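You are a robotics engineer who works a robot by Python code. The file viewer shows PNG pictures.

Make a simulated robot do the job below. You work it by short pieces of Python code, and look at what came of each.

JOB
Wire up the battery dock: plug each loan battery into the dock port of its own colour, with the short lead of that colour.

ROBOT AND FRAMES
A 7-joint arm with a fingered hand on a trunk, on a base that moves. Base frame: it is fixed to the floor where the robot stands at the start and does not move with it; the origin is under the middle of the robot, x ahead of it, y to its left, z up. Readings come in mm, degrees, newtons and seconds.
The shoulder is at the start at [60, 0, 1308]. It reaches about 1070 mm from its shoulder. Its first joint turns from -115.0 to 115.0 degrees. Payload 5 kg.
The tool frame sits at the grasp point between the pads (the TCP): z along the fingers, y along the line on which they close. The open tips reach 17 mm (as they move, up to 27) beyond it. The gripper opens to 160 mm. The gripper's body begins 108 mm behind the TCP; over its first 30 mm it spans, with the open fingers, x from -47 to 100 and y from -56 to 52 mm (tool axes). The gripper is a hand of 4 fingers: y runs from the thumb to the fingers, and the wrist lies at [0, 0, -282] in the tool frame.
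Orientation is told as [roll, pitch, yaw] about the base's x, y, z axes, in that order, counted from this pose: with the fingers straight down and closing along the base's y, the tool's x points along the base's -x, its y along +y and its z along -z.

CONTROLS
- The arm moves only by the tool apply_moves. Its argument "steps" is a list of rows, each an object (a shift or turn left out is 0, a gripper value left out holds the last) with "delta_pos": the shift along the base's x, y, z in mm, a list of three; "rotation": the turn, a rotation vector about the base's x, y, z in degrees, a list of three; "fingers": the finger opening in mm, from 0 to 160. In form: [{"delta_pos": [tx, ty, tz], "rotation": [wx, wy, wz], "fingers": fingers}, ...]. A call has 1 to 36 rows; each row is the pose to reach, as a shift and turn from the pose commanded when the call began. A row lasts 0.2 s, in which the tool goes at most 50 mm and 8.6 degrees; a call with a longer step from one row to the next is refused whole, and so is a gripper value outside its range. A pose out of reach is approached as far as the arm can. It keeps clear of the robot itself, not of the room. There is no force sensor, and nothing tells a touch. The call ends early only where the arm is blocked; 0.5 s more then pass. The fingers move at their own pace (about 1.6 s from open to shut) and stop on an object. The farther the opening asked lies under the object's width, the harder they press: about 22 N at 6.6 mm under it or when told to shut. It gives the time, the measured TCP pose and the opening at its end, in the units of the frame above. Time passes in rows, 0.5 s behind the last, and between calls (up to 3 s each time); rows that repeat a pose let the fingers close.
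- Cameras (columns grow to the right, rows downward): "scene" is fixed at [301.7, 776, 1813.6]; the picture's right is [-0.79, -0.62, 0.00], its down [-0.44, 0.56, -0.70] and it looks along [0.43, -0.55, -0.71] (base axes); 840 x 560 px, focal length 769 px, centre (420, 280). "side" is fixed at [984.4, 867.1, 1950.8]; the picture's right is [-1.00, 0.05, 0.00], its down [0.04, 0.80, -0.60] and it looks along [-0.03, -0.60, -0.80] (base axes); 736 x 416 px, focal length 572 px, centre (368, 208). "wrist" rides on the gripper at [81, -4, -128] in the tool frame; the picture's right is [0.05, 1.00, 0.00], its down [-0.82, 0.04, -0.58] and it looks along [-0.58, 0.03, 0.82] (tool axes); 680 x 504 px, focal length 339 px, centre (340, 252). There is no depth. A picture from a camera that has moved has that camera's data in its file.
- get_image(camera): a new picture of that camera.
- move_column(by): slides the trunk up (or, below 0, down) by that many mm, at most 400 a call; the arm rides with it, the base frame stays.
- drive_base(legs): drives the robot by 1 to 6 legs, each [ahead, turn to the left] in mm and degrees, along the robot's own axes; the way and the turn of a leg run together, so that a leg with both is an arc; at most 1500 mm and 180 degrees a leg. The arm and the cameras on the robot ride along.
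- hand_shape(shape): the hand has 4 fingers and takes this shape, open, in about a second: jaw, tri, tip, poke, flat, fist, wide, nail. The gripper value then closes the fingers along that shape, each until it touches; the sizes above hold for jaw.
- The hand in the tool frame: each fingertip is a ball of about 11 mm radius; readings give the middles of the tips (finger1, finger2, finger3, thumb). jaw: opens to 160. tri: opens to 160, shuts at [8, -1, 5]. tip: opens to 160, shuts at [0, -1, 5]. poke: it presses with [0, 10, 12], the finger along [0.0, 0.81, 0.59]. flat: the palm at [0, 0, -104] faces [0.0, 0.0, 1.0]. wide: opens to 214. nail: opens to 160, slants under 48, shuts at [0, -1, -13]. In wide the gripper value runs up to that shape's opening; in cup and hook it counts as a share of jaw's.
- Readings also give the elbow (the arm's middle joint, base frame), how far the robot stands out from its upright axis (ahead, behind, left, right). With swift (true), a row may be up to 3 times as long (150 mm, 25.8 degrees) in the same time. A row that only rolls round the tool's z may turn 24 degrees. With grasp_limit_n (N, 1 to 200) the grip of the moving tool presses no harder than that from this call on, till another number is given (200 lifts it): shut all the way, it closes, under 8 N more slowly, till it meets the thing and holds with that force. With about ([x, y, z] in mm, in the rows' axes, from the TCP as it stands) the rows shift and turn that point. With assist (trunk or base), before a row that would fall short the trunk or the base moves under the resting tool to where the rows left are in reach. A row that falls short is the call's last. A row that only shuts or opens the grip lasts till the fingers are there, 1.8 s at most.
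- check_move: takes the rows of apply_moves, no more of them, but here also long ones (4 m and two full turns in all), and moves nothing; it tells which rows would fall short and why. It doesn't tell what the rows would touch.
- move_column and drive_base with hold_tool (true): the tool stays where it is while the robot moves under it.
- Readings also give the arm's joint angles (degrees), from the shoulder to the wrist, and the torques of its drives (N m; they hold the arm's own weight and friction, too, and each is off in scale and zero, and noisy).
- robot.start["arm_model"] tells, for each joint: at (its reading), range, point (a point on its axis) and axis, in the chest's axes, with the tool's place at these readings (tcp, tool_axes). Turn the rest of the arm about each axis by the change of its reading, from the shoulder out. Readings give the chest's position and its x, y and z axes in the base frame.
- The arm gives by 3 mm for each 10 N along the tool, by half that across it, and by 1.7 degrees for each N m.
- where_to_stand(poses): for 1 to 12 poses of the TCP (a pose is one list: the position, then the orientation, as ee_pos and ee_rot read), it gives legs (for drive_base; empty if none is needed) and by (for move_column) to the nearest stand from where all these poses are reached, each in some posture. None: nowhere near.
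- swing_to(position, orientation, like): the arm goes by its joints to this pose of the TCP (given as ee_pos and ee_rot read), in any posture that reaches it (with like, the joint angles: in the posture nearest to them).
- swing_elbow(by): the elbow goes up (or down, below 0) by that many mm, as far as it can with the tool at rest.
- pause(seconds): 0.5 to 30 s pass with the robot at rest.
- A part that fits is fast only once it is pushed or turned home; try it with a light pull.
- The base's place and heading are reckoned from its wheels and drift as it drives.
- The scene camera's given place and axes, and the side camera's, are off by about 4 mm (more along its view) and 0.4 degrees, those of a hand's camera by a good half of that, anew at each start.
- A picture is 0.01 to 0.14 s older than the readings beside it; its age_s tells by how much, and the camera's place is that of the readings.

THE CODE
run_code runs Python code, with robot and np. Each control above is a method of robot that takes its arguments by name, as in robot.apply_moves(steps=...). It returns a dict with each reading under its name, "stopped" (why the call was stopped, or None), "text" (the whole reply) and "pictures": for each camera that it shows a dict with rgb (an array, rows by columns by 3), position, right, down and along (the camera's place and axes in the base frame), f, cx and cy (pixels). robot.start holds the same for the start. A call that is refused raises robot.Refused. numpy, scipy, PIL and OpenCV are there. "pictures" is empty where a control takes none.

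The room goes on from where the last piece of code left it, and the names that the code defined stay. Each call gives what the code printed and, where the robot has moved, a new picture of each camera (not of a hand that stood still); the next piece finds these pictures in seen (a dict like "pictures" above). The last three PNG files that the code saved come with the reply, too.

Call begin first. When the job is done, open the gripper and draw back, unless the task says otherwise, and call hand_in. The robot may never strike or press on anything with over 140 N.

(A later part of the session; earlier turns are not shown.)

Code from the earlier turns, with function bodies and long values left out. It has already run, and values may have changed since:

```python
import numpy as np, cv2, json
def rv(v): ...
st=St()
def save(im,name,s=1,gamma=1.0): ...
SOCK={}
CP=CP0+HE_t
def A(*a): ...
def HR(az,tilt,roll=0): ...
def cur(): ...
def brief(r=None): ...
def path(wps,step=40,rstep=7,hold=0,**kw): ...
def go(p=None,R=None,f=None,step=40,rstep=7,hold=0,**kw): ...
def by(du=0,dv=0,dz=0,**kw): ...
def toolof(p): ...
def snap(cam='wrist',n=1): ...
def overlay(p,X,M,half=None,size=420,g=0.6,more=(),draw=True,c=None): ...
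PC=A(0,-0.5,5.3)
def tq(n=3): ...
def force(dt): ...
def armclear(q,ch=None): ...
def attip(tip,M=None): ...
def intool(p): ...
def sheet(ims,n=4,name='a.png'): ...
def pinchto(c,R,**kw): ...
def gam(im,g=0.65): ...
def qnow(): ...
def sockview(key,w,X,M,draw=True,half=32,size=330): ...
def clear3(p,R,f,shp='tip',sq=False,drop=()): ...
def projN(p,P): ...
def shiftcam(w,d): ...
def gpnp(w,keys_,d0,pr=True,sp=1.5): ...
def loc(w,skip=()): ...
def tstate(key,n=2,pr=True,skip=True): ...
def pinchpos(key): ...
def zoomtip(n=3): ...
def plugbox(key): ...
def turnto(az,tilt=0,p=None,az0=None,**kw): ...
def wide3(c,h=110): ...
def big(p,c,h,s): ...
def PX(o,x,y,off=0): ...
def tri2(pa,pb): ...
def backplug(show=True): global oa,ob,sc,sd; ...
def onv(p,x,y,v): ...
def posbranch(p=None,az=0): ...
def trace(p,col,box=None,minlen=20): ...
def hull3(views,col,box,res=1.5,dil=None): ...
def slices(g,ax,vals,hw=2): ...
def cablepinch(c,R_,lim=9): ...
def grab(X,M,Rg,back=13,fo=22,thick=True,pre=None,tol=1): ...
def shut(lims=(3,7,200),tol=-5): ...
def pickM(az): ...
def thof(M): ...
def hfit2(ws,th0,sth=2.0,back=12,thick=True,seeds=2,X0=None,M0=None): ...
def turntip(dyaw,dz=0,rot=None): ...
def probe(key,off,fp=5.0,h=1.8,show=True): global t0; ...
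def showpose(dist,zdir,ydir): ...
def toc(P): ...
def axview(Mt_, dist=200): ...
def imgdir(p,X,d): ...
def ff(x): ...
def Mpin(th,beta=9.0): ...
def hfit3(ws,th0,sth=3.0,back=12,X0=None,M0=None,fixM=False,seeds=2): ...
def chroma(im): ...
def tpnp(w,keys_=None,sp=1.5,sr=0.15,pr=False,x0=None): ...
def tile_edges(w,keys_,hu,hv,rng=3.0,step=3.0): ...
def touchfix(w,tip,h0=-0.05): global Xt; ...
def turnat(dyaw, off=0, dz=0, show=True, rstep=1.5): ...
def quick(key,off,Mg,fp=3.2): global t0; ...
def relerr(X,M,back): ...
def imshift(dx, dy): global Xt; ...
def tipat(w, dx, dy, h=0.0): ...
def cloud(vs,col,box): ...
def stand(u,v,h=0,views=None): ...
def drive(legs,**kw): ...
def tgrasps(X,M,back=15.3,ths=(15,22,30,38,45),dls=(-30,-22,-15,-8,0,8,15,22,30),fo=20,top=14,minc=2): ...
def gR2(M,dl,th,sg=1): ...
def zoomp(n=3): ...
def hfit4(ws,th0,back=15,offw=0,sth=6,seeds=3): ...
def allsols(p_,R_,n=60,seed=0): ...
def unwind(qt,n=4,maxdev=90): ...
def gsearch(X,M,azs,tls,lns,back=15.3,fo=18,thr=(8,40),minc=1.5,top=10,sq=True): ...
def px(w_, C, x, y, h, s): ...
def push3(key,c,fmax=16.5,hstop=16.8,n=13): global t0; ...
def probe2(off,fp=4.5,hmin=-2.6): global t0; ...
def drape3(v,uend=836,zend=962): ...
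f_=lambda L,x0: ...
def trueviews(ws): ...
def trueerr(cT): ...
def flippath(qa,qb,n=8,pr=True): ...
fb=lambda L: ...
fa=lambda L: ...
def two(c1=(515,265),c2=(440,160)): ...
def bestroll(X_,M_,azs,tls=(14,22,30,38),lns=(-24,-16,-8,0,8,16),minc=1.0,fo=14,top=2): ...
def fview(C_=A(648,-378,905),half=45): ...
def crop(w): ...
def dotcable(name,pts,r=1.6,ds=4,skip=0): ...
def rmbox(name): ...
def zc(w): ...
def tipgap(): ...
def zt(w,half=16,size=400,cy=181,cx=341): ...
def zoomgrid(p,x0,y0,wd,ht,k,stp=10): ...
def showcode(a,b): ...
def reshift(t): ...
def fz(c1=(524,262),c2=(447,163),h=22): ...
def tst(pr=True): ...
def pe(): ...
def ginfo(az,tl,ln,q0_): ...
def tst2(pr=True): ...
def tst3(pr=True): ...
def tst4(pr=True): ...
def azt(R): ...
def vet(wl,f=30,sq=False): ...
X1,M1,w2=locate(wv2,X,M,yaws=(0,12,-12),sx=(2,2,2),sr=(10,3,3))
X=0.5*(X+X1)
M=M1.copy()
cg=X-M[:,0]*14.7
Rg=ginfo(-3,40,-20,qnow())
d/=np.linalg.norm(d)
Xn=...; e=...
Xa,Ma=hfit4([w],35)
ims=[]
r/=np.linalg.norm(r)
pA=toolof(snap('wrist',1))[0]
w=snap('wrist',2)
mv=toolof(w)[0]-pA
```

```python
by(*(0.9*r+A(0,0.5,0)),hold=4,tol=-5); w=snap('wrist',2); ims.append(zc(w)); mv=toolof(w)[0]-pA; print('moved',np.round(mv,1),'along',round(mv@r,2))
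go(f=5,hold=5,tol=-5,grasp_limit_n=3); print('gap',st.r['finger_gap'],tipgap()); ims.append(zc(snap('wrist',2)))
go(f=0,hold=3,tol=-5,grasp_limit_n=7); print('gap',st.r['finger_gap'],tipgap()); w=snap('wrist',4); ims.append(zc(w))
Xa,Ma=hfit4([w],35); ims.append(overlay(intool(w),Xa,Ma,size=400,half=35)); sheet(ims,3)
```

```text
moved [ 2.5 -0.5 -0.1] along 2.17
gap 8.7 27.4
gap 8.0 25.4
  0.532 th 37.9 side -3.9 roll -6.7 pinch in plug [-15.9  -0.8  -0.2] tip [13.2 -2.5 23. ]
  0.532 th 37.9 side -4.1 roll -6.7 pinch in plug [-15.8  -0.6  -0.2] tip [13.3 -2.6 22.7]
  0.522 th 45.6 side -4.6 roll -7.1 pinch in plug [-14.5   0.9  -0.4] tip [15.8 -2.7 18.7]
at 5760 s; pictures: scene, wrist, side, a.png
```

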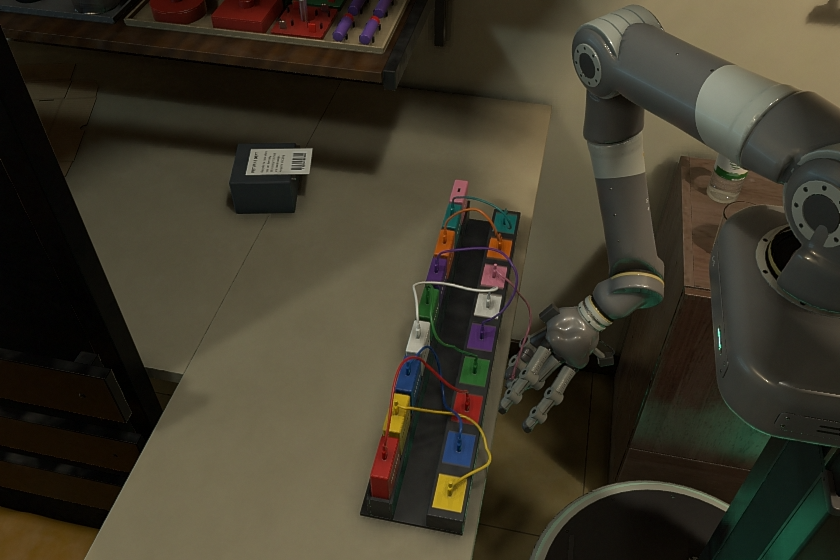

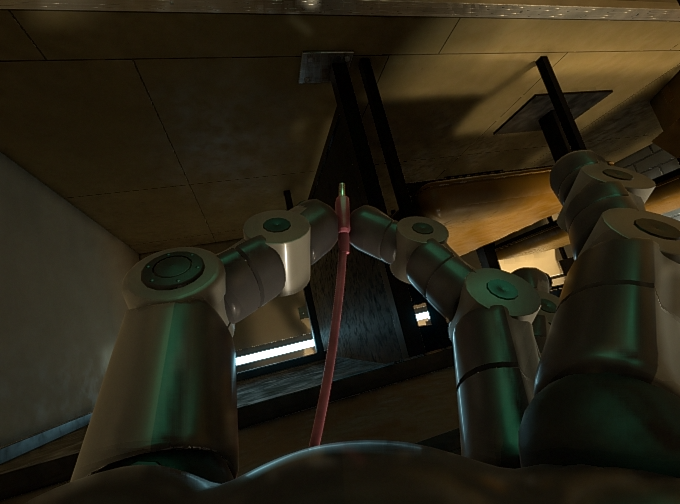

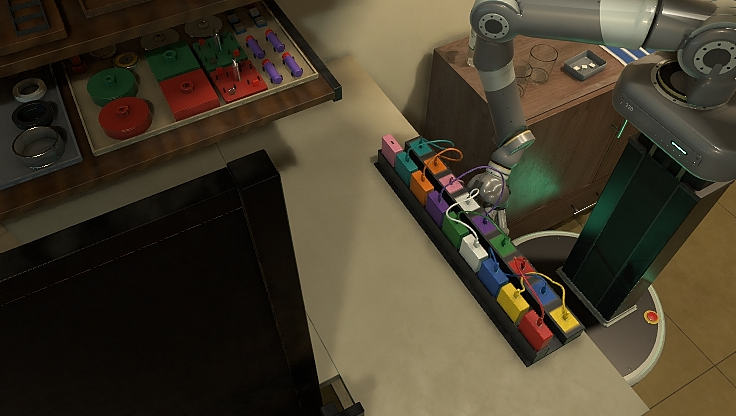

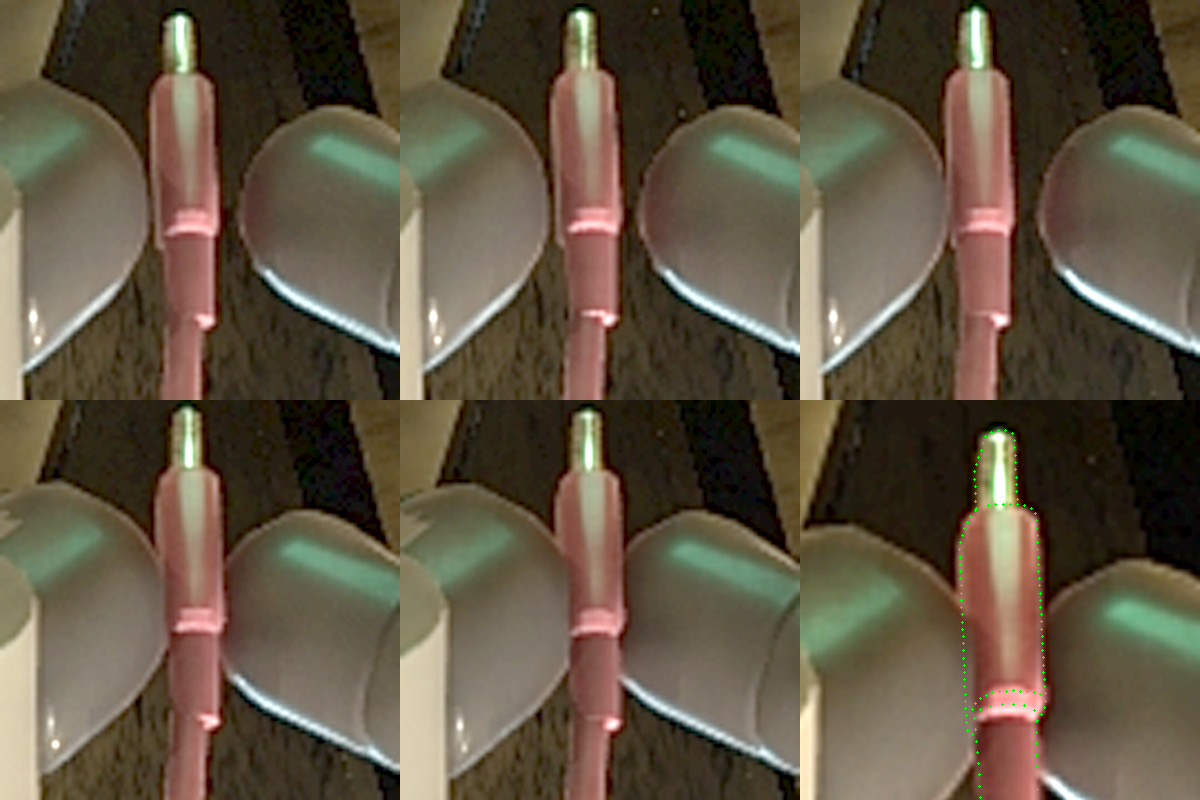

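```python
ims=[]
go(f=0,hold=3,tol=-5,grasp_limit_n=13); print('gap',st.r['finger_gap'],tipgap()); ims.append(zc(snap('wrist',2)))
go(f=0,hold=3,tol=-5,grasp_limit_n=200); w=snap('wrist',4); ws=[w]; Xt,Mt=hfit4([w],36,back=15.5); print(st.r['finger_gap'],tipgap()); ims.append(zc(w)); sheet(ims,2)
key='Bpink'; sk=SOCK[key]; MB=pickM(90)
pf,Rf=attip(sk+A(0,0,-7.3),MB); print(np.round(pf),clear3(pf,Rf,0,sq=True))
wps=[(A(612,-300,725),HR(0,38)@rv([-12,0,0])),(A(590,-335,785),HR(15,35)@rv([-4,0,0])),(A(580,-370,865),HR(35,33)),(A(585,-405,935),HR(55,32)),(A(605,-440,985),HR(70,32)),(A(650,-462,1005),HR(76,32)),(A(700,-468,1020),HR(80,33)),(A(740,-465,1032),HR(86,35)),(pf+A(-4,0,32),Rf),(pf,Rf)]
vet(wps,f=0,sq=True)
P0=SOCK['Ppink']+A(0,0,26)
print([int(np.linalg.norm(p_+R_@(Xt-26*Mt[:,0])-P0)) for p_,R_ in wps])
```

```text
gap 6.5 24.9
  0.505 th 37.9 side -4.4 roll -6.4 pinch in plug [-15.1  -0.1  -0.3] tip [13.6 -2.3 22. ]
  0.505 th 37.8 side -4.4 roll -6.4 pinch in plug [-14.9   0.3  -0.4] tip [13.8 -2.3 21.6]
  0.505 th 37.7 side -4.3 roll -6.3 pinch in plug [-14.9   0.2  -0.4] tip [13.7 -2.3 21.7]
6.0 23.4
[ 772. -449.  996.] (-0.5, 'thnail', 'bats')
[ 612. -300.  725.] [ 50.  85.  -9. 118. -38. -68. -78.] 0.0 (58.5, 'f3s', 'table') (140.6, 18, 'cab')
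[ 590. -335.  785.] [ 45.  75. -17. 124. -46. -67. -80.] 0.0 (57.0, 'th', 'table') (119.0, 18, 'bottle')
[ 580. -370.  865.] [ 40.  64. -27. 124. -67. -67. -76.] 0.0 (42.8, 'th', 'table') (111.2, 18, 'bottle')
[ 585. -405.  935.] [ 35.  57. -34. 116. -89. -74. -67.] 0.0 (55.6, 'th', 'bar') (177.5, 18, 'bottle')
[ 605. -440.  985.] [  34.   55.  -36.  105. -100.  -83.  -61.] 0.0 (55.6, 'th', 'archT11') (251.5, 18, 'bottle')
[ 650. -462. 1005.] [  34.   56.  -35.   95. -102.  -89.  -53.] 0.0 (35.4, 'thnail', 'archT12') (224.1, 18, 'shelf')
[ 700. -468. 1020.] [  34.   58.  -32.   85. -103.  -95.  -46.] 0.0 (41.7, 'f2nail', 'archT11') (164.6, 18, 'shelf')
[ 740. -465. 1032.] [  34.   61.  -28.   75. -103. -102.  -39.] 0.0 (33.8, 'thnail', 'bats') (109.2, 18, 'shelf')
[ 768. -449. 1028.] [  34.   67.  -23.   61. -105. -114.  -30.] 0.0 (20.6, 'wrist', 'shelf') (33.6, 18, 'shelf')
[ 772. -449.  996.] [  34.   71.  -23.   59. -105. -112.  -31.] 0.0 (-0.5, 'thnail', 'bats') (29.6, 18, 'shelf')
every row is in reach
True
[223, 179, 138, 134, 155, 164, 172, 183, 180, 168]
at 5762 s; pictures: scene, wrist, side, a.png
```

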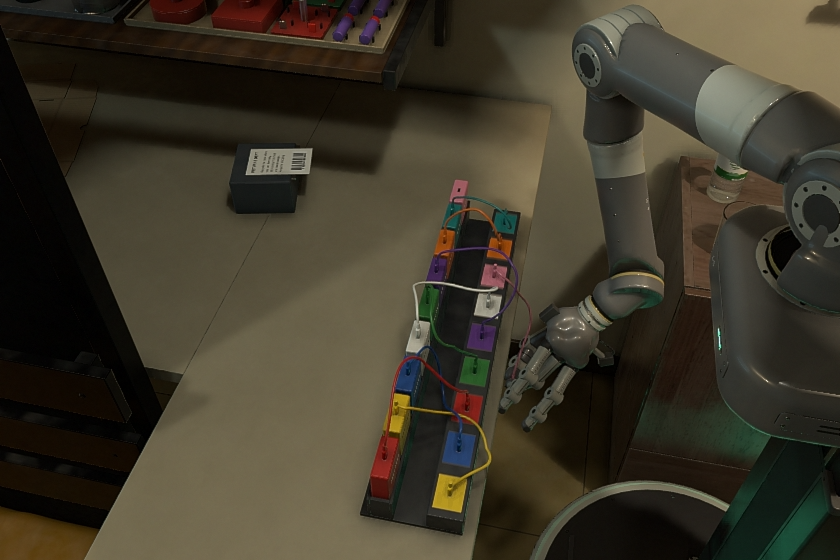

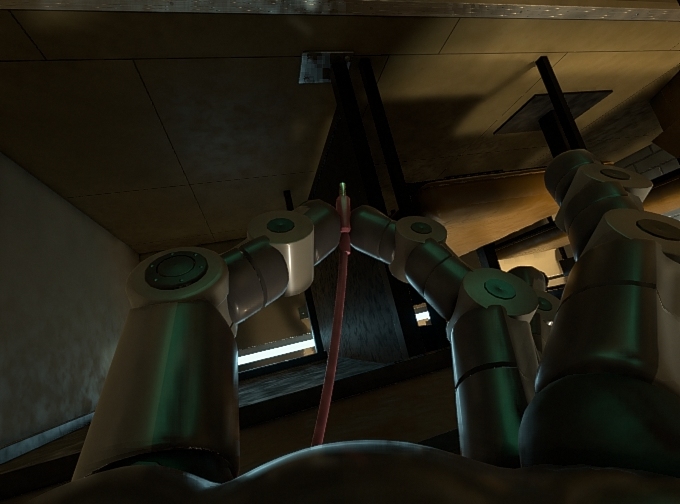

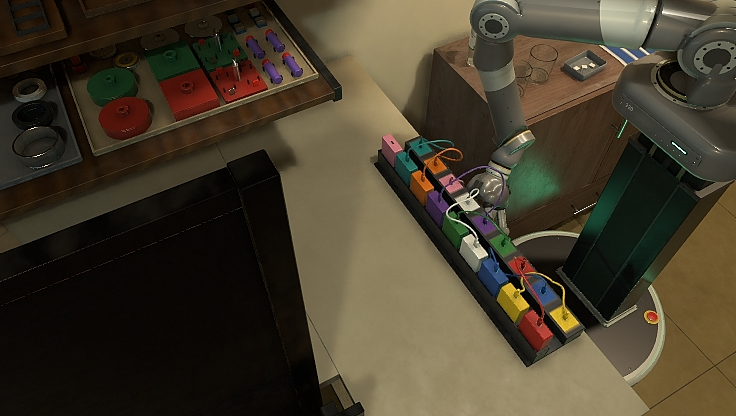

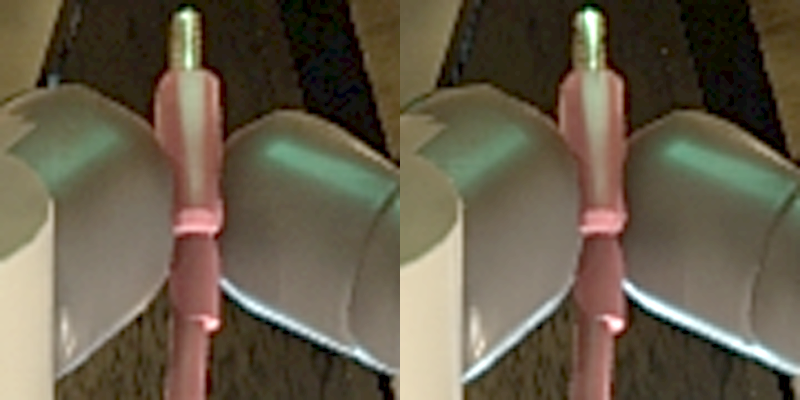

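```python
wps=[(A(612,-320,722),HR(5,38)@rv([-12,0,0])),(A(592,-385,775),HR(22,35)@rv([-4,0,0])),(A(582,-435,855),HR(42,33)),(A(588,-460,930),HR(60,32)),(A(612,-472,985),HR(72,32)),(A(655,-472,1005),HR(78,32)),(A(700,-468,1020),HR(82,33)),(A(740,-463,1030),HR(87,35)),(pf+A(-4,0,32),Rf)]
vet(wps,f=0,sq=True); print([int(np.linalg.norm(p_+R_@(Xt-26*Mt[:,0])-P0)) for p_,R_ in wps])
ims=[]; 
for i,(p_,R_) in enumerate(wps[:3]):
    go(p_,R_,step=12,rstep=4,hold=1); ims.append(gam(snap('wrist',1)['rgb']))
brief(); save(np.hstack(ims[:2]),'a.png')
```

```text
[ 612. -320.  722.] [ 49.  85. -12. 113. -46. -67. -74.] 0.0 (61.6, 'body', 'table') (124.0, 18, 'cab')
[ 592. -385.  775.] [ 46.  77. -21. 113. -58. -67. -72.] 0.0 (51.3, 'th', 'table') (85.3, 18, 'bottle')
[ 582. -435.  855.] [ 42.  68. -30. 110. -77. -72. -68.] 0.0 (38.5, 'th', 'table') (105.0, 18, 'bottle')
[ 588. -460.  930.] [ 38.  62. -36. 104. -92. -80. -63.] 0.0 (51.0, 'th', 'bar') (185.1, 18, 'bottle')
[ 612. -472.  985.] [ 36.  58. -37.  98. -99. -88. -58.] 0.0 (57.9, 'th', 'archT13') (230.9, 18, 'wall')
[ 655. -472. 1005.] [  33.   58.  -36.   91. -101.  -92.  -53.] 0.0 (37.7, 'thnail', 'archT12') (214.0, 18, 'shelf')
[ 700. -468. 1020.] [  33.   59.  -33.   84. -102.  -96.  -46.] 0.0 (41.8, 'f2nail', 'archT11') (159.3, 18, 'shelf')
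[ 740. -463. 1030.] [  33.   61.  -30.   75. -102. -103.  -40.] 0.0 (31.8, 'thnail', 'bats') (106.4, 18, 'shelf')
[ 768. -449. 1028.] [  33.   68.  -25.   61. -103. -114.  -30.] 0.0 (20.6, 'wrist', 'shelf') (33.6, 18, 'shelf')
every row is in reach
True
[226, 198, 177, 173, 178, 172, 172, 181, 180]
t 5767.5 at [ 582.1 -434.5  855. ] err [ 0.1  0.5 -0. ] rerr [ 0.  -0.1  0. ] gap 6.0 q [ 42  68 -31 110 -76 -73 -68] elb [ 578. -373. 1430.]
at 5768 s; pictures: scene, wrist, side, a.png
```

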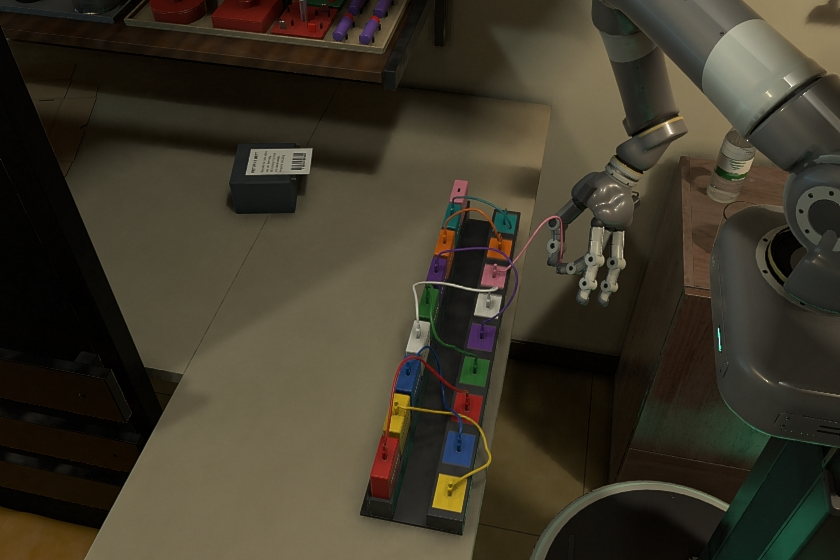

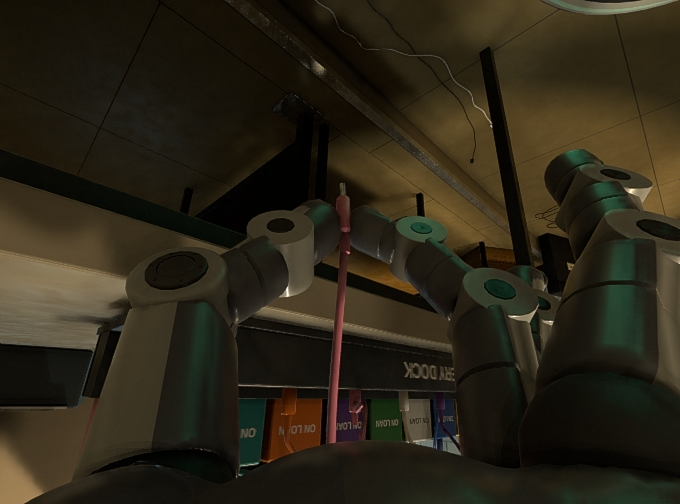

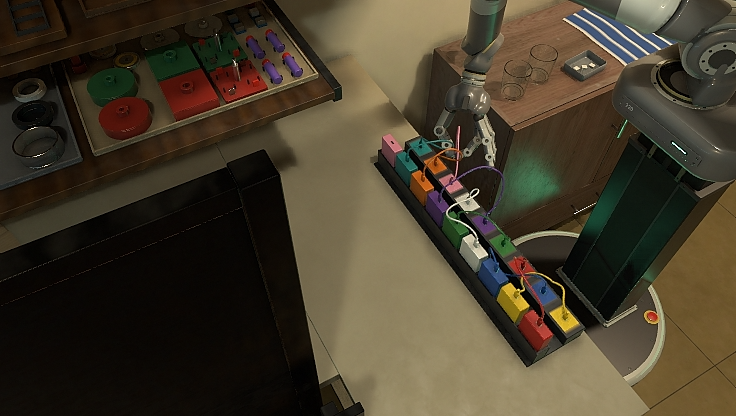

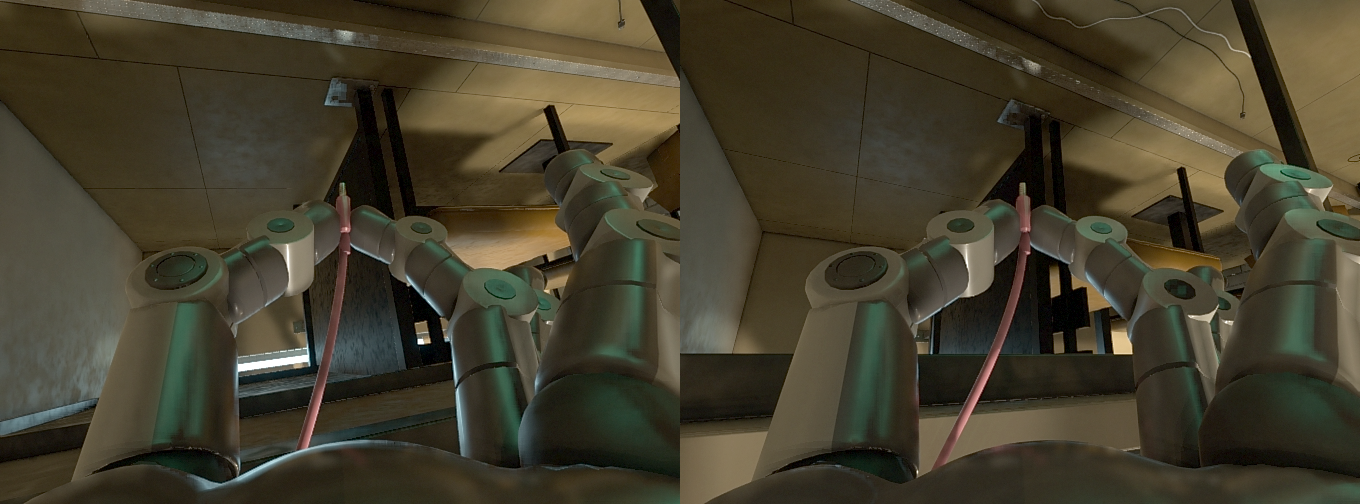

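```python
ims=[]; 
for i,(p_,R_) in enumerate(wps[3:6]):
    go(p_,R_,step=12,rstep=4,hold=1); ims.append(gam(snap('wrist',1)['rgb']))
brief(); save(np.hstack(ims[:2]),'a.png')
```

```text
t 5773.0 at [ 654.8 -472.8 1005.3] err [-0.2 -0.8  0.3] rerr [ 0.   0.1 -0.2] gap 6.0 q [  33   58  -36   91 -100  -92  -52] elb [ 588. -319. 1498.]
at 5773 s; pictures: scene, wrist, side, a.png
```

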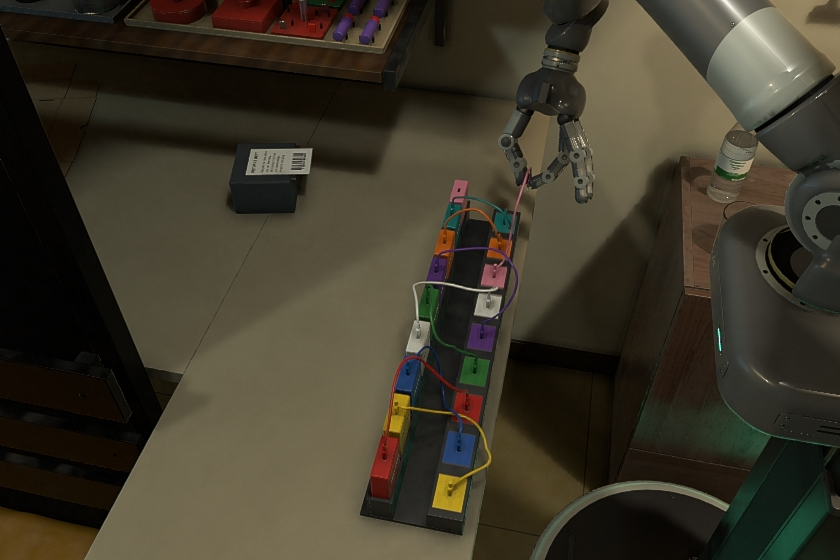

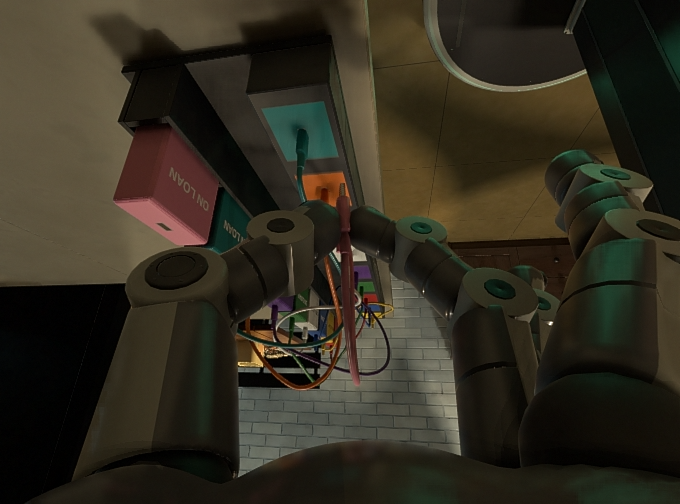

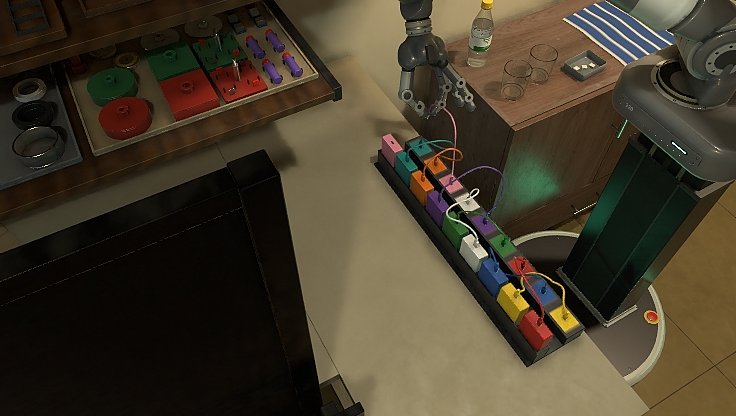

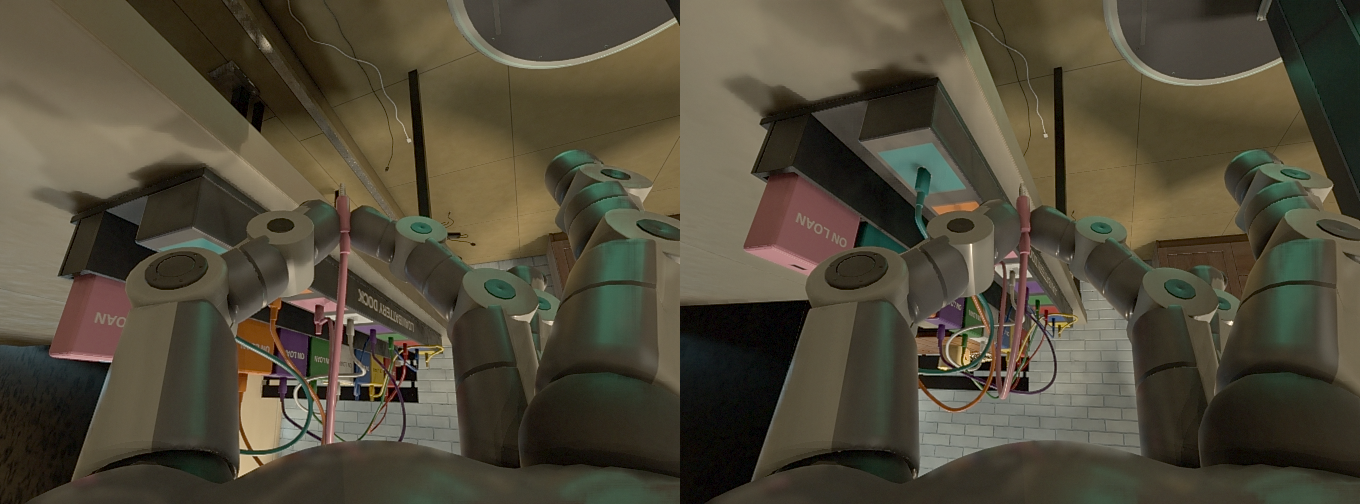

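```python
ims=[]; 
for i,(p_,R_) in enumerate(wps[6:]):
    go(p_,R_,step=8,rstep=3,hold=1); ims.append(gam(snap('wrist',1)['rgb'])); brief()
print(armclear(qnow())); save(np.hstack(ims[:2]),'a.png')
```

```text
t 5774.8 at [ 701.5 -467.6 1019.9] err [ 1.5  0.4 -0.1] rerr [-0.4  0.1 -0.2] gap 5.8 q [  32   59  -34   84 -101  -96  -46] elb [ 597. -310. 1494.] 
t 5776.3 at [ 739.9 -463.4 1030.1] err [-0.1 -0.4  0.1] rerr [ 0.   0.1 -0.3] gap 5.8 q [  33   62  -30   75 -101 -103  -40] elb [ 599. -318. 1476.] 
t 5777.5 at [ 768.3 -450.6 1029.3] err [ 0.3 -1.5  0.8] rerr [-0.1  0.1  0.1] gap 5.8 q [  33   68  -26   61 -102 -115  -30] elb [ 614. -328. 1435.] 
(33.6, 18, 'shelf')
at 5777 s; pictures: scene, wrist, side, a.png
```

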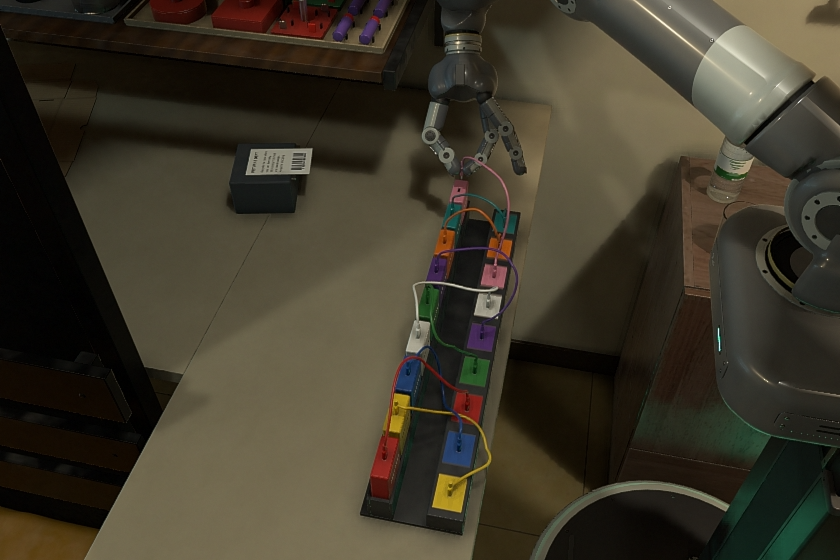

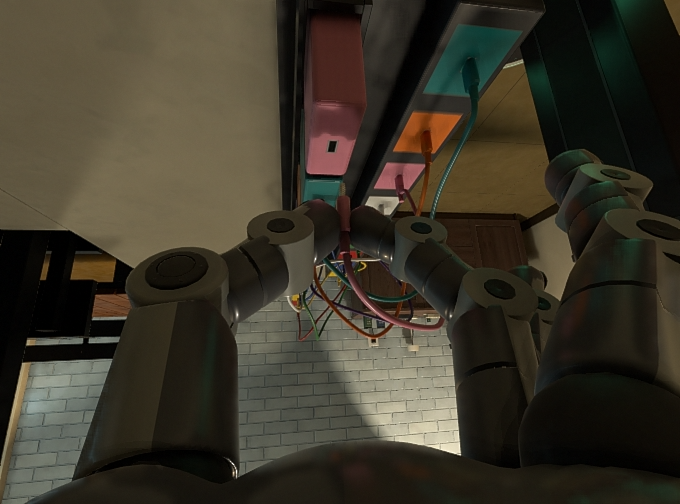

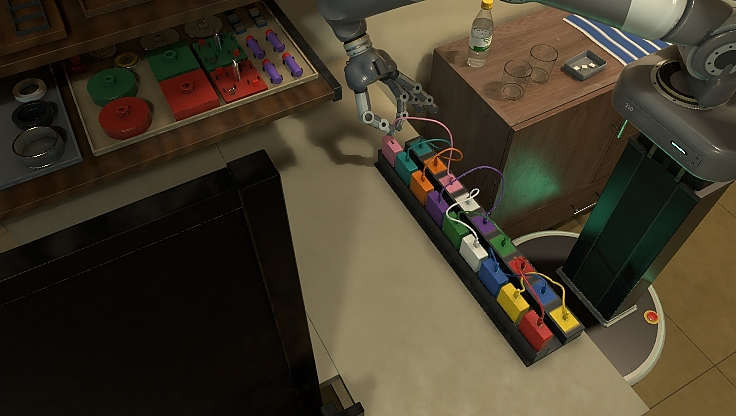

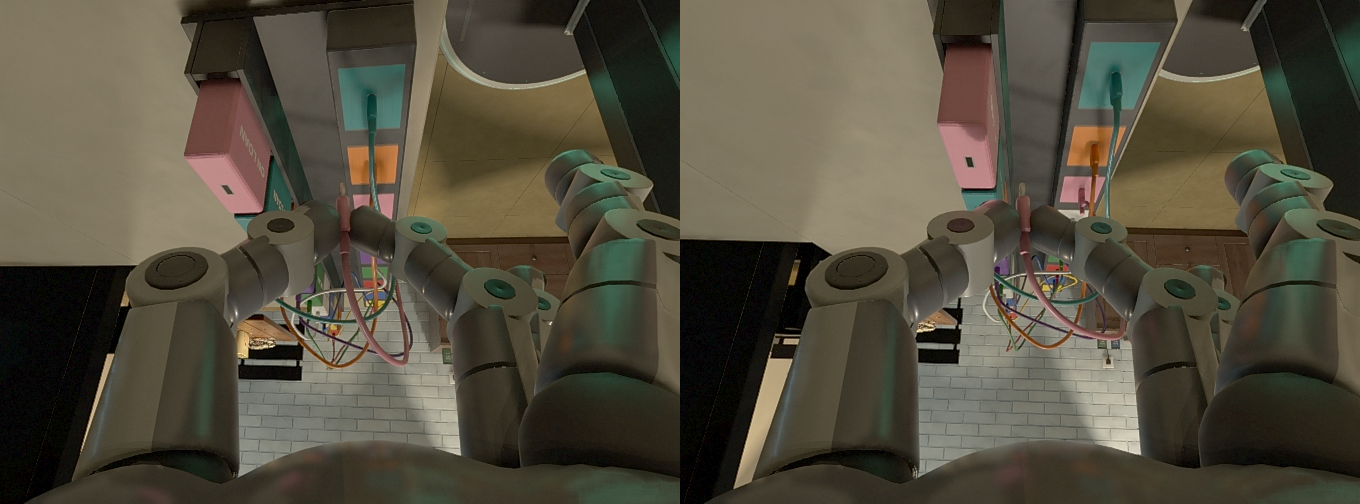

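```python
ims=[]
offs=A(2.2,-1.8,-1.1)
p_,R_=attip(sk+A(0,0,14)-offs,MB); go(p_,R_,step=6,rstep=3,hold=3,tol=0); brief()
ws=[snap('wrist',3) for _ in range(2)]
Xn,Mn=hfit4(ws,36.5,back=15.3); print('old tip',np.round(Xt+7.3*Mt[:,0],1),thof(Mt))
w=ws[0]; ims+= [zt(w,36,440,cy=200),overlay(intool(w),Xn,Mn,size=440,half=36)]
w1=loc(w,()); print('pnp',w1['good'],np.round(w1['position']-w['position'],2)); w2=tpnp(w,sp=2,x0=offs,pr=True)
Xt,Mt=Xn,Mn; T=Xt+7.3*Mt[:,0]; r_=(T-CP)/np.linalg.norm(T-CP); Xt=Xt+0.7*r_
MB=pickM(90); MB=rv([0,0,-1.5])@MB
p_,R_=attip(sk+A(0,0,6)-offs,MB); go(p_,R_,step=4,rstep=2,hold=3,tol=-1); brief()
w,q,tip,X_,M_=tst4(); ims.append(sockview(key,q,X_,M_,True,size=440)); 
w,q,tip,X_,M_=tst3(); ims.append(zt(w,20,440,cy=180,cx=342))
sheet(ims,2)
```

```text
t 5778.5 at [ 769.8 -446.6 1019.5] err [-0.1  0.7  0.6] rerr [-0.1 -0.2 -0.2] gap 5.8 q [  33   69  -26   61 -102 -114  -30] elb [ 616. -326. 1427.] 
  0.484 th 36.9 side -3.8 roll -6.1 pinch in plug [-15.9  -1.5  -0.3] tip [12.6 -2.2 23.7]
  0.483 th 37.1 side -4.0 roll -5.8 pinch in plug [-15.5  -0.9  -0.4] tip [13.  -2.3 23. ]
  0.483 th 37.4 side -4.0 roll -5.9 pinch in plug [-14.5   0.7  -0.6] tip [13.8 -2.3 21.2]
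old tip [13.6 -2.3 22. ] 37.86054105503083
pnp 1 [ 0.39 -0.64 -1.9 ]
tpnp [ 1.65 -2.13 -0.92  0.06 -0.02  0.33] 156 rms 0.14
t 5779.6 at [ 770.2 -449.7 1012.2] err [ 0.4 -0.5  0.1] rerr [ 0.1 -0.1  0.1] gap 5.8 q [  33   68  -27   62 -102 -111  -32] elb [ 617. -323. 1433.] 
  tip [-1.8   1.23  5.89] 160 offs [ 1.57 -0.92 -1.1 ]
  tip [-1.82  1.66  5.45] 1 offs [ 1.06 -0.32 -1.1 ]
at 5780 s; pictures: scene, wrist, side, a.png
```

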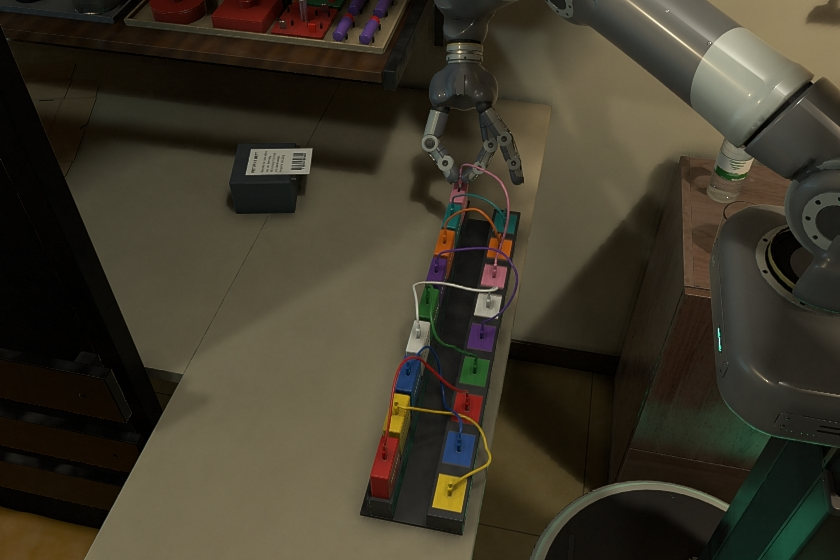

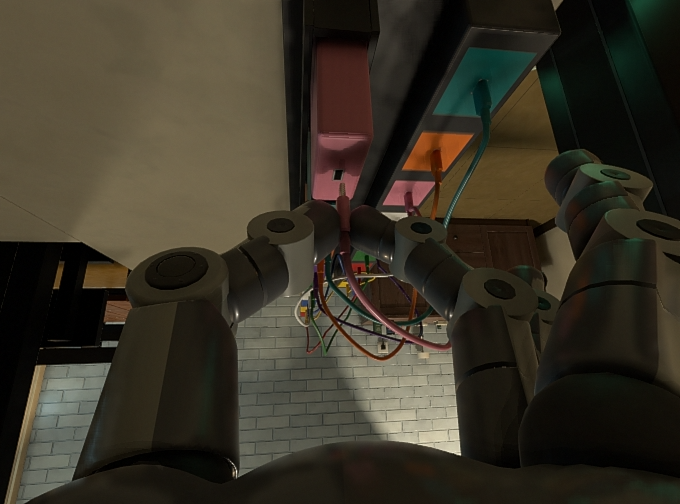

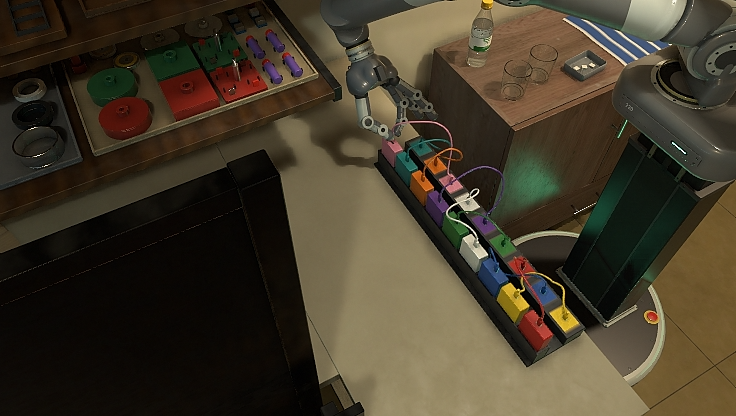

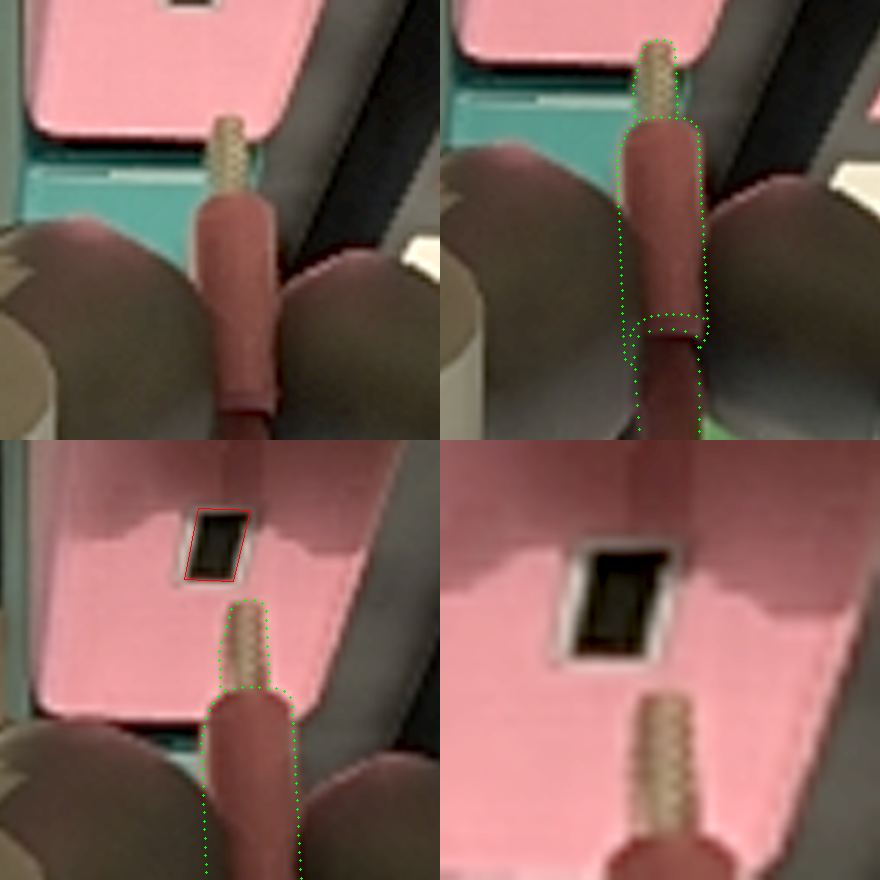

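```python
Xt=Xt-1.6*r_; print(np.round(Xt+7.3*Mt[:,0],1))
ims=[]
for i in range(4):
    w,q,tip,X_,M_=tst4(); e=A(0,-0.2,3)-tip
    if np.hypot(*e[:2])<0.4 and abs(e[2])<0.8: break
    p_,R_=cur(); path([(p_+e*A(0.85,0.85,1)+A(0,0,2.5),R_),(p_+e*A(0.85,0.85,1),R_)],hold=2,tol=-10)
ims.append(zt(w,size=330,half=14,cy=184,cx=343)); t0=tq(3)
for i in range(7):
    lat=np.clip((A(0,-0.2,0)-tip)[:2]*0.35,-0.3,0.3)
    by(lat[0],lat[1],-0.8,hold=2,tol=-10); F=force(tq(3)-t0); print(np.round(F,1),end=''); w,q,tip,X_,M_=tst4(); ims.append(zt(w,size=330,half=14,cy=184,cx=343))
    if F[2]>2.0 or tip[2]<-2.5: break
sheet(ims,4)
```

```text
[13.  -2.3 22.9]
  tip [-1.59 -0.11  6.64] 160 offs [ 1.57 -0.87 -1.1 ]
  tip [-0.33 -2.96  4.43] 163 offs [ 2.94 -4.9  -1.1 ]
  tip [0.12 0.54 2.4 ] 163 offs [ 1.07 -1.96 -1.1 ]
  tip [-0.4   0.49  3.62] 164 offs [ 1.39 -2.41 -1.1 ]
[-0.  -0.2 -0.3]  tip [ 0.03 -0.31  1.5 ] 161 offs [ 0.73 -2.55 -1.1 ]
[-0.  -0.  -0.2]  tip [ 0.2  -0.73  0.43] 160 offs [ 1.56 -2.01 -1.1 ]
[-0.1 -0.1 -0.4]  tip [ 0.55 -2.89  0.3 ] 158 offs [ 3.37 -4.73 -1.1 ]
[ 0.1 -0.   1.3]  tip [ 0.06  0.11 -1.6 ] 159 offs [ 2.31 -1.2  -1.1 ]
[0.  0.  1.2]  tip [ 0.07  0.15 -1.6 ] 159 offs [ 2.33 -1.16 -1.1 ]
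[-0.2  0.6  3.4]  tip [ 0.24 -0.09 -1.79] 160 offs [ 2.34 -1.23 -1.1 ]
at 5794 s; pictures: scene, wrist, side, a.png
```

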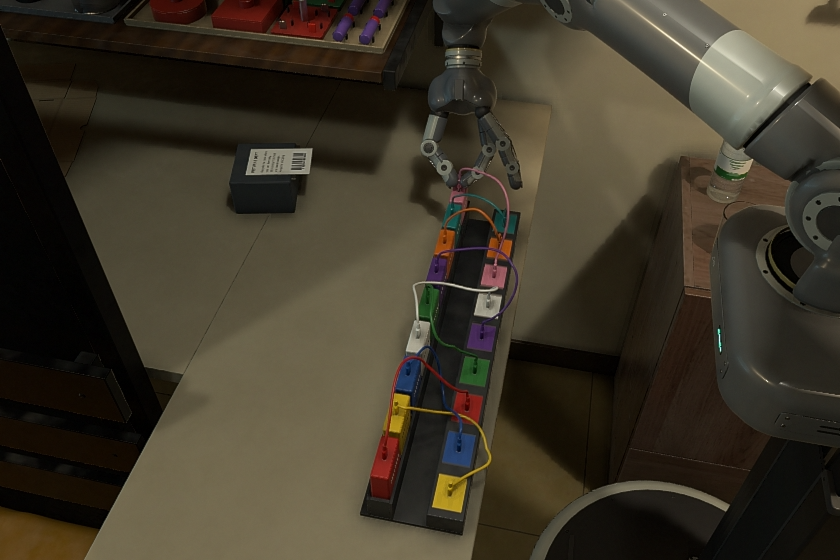

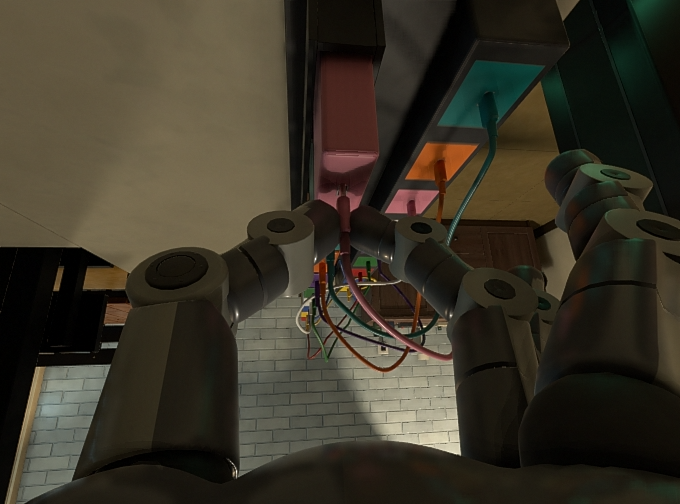

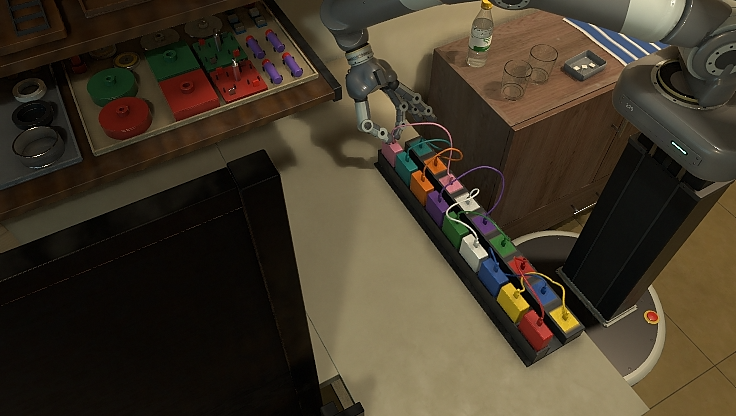

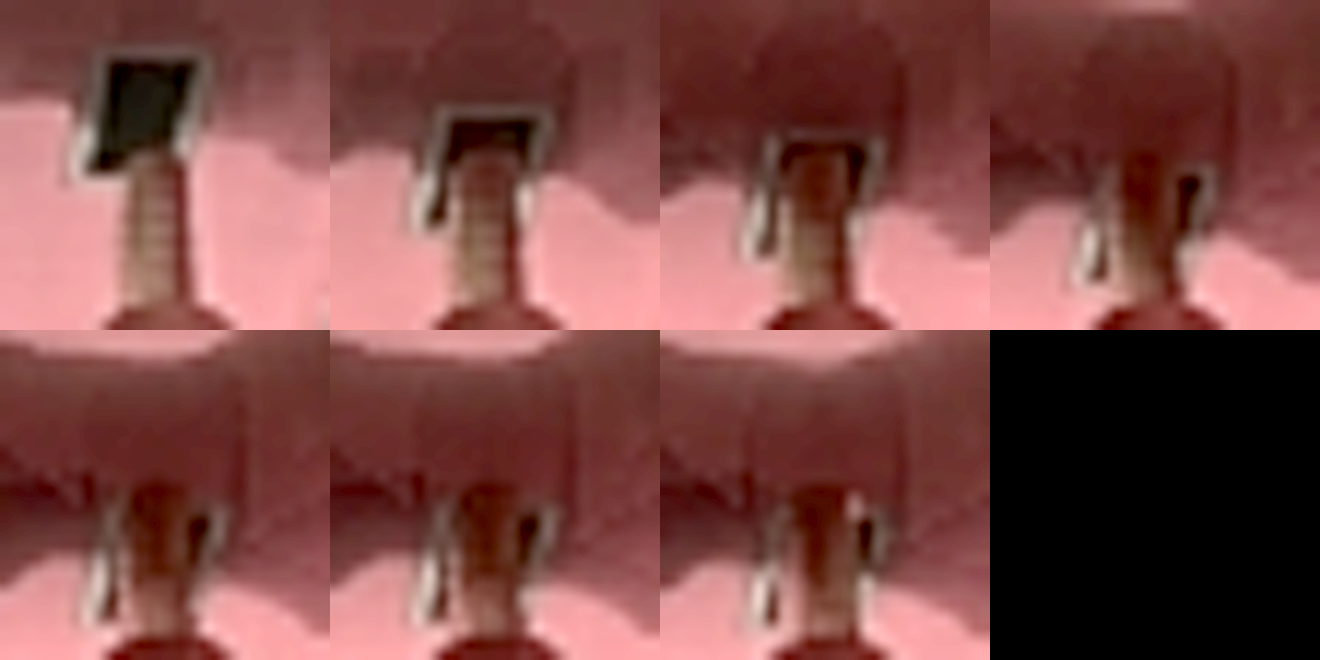

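```python
touchfix(q,tip,h0=-0.35); print(np.round(Xt+7.3*Mt[:,0],1))
ims=[]
w,q,tip,X_,M_=tst4()
by(0,0,3.5,hold=1,tol=-10); by(-0.7,2.7,0,hold=3,tol=-10); w,q,tip,X_,M_=tst4(); ims.append(zt(w,size=330,half=14,cy=184,cx=343))
for i in range(6):
    by(0,0,-0.7,hold=2,tol=-10); F=force(tq(3)-t0); print(np.round(F,1),end=''); w,q,tip,X_,M_=tst4(); ims.append(zt(w,size=330,half=14,cy=184,cx=343))
    if F[2]>2.5 or tip[2]<-2.5: break
sheet(ims,4)
```

```text
rayshift -3.01 pinch in plug [-14.    1.9  -0.9]
[14.2 -2.3 20.1]
  tip [ 0.62 -2.74 -0.34] 160 offs [ 2.33 -1.27 -1.1 ]
  tip [ 0.78 -1.67  3.36] 165 offs [ 1.94 -3.38 -1.1 ]
[0.1 0.  0.1]  tip [ 0.12 -0.64  1.39] 164 offs [ 1.96 -3.37 -1.1 ]
[-0.1  0.   0.1]  tip [ 0.11 -0.63  1.38] 164 offs [ 1.96 -3.35 -1.1 ]
[ 0.3 -0.   1. ]  tip [ 0.12 -0.43  0.52] 164 offs [ 1.79 -3.01 -1.1 ]
[0.3 0.1 0.7]  tip [ 0.13 -0.41  0.51] 164 offs [ 1.79 -2.98 -1.1 ]
[0.2 0.4 1.8]  tip [ 0.27 -1.32  0.55] 163 offs [ 1.49 -1.59 -1.1 ]
[0.2 0.3 2.6]  tip [ 0.29 -1.4   0.13] 162 offs [ 1.55 -1.57 -1.1 ]
at 5806 s; pictures: scene, wrist, side, a.png
```

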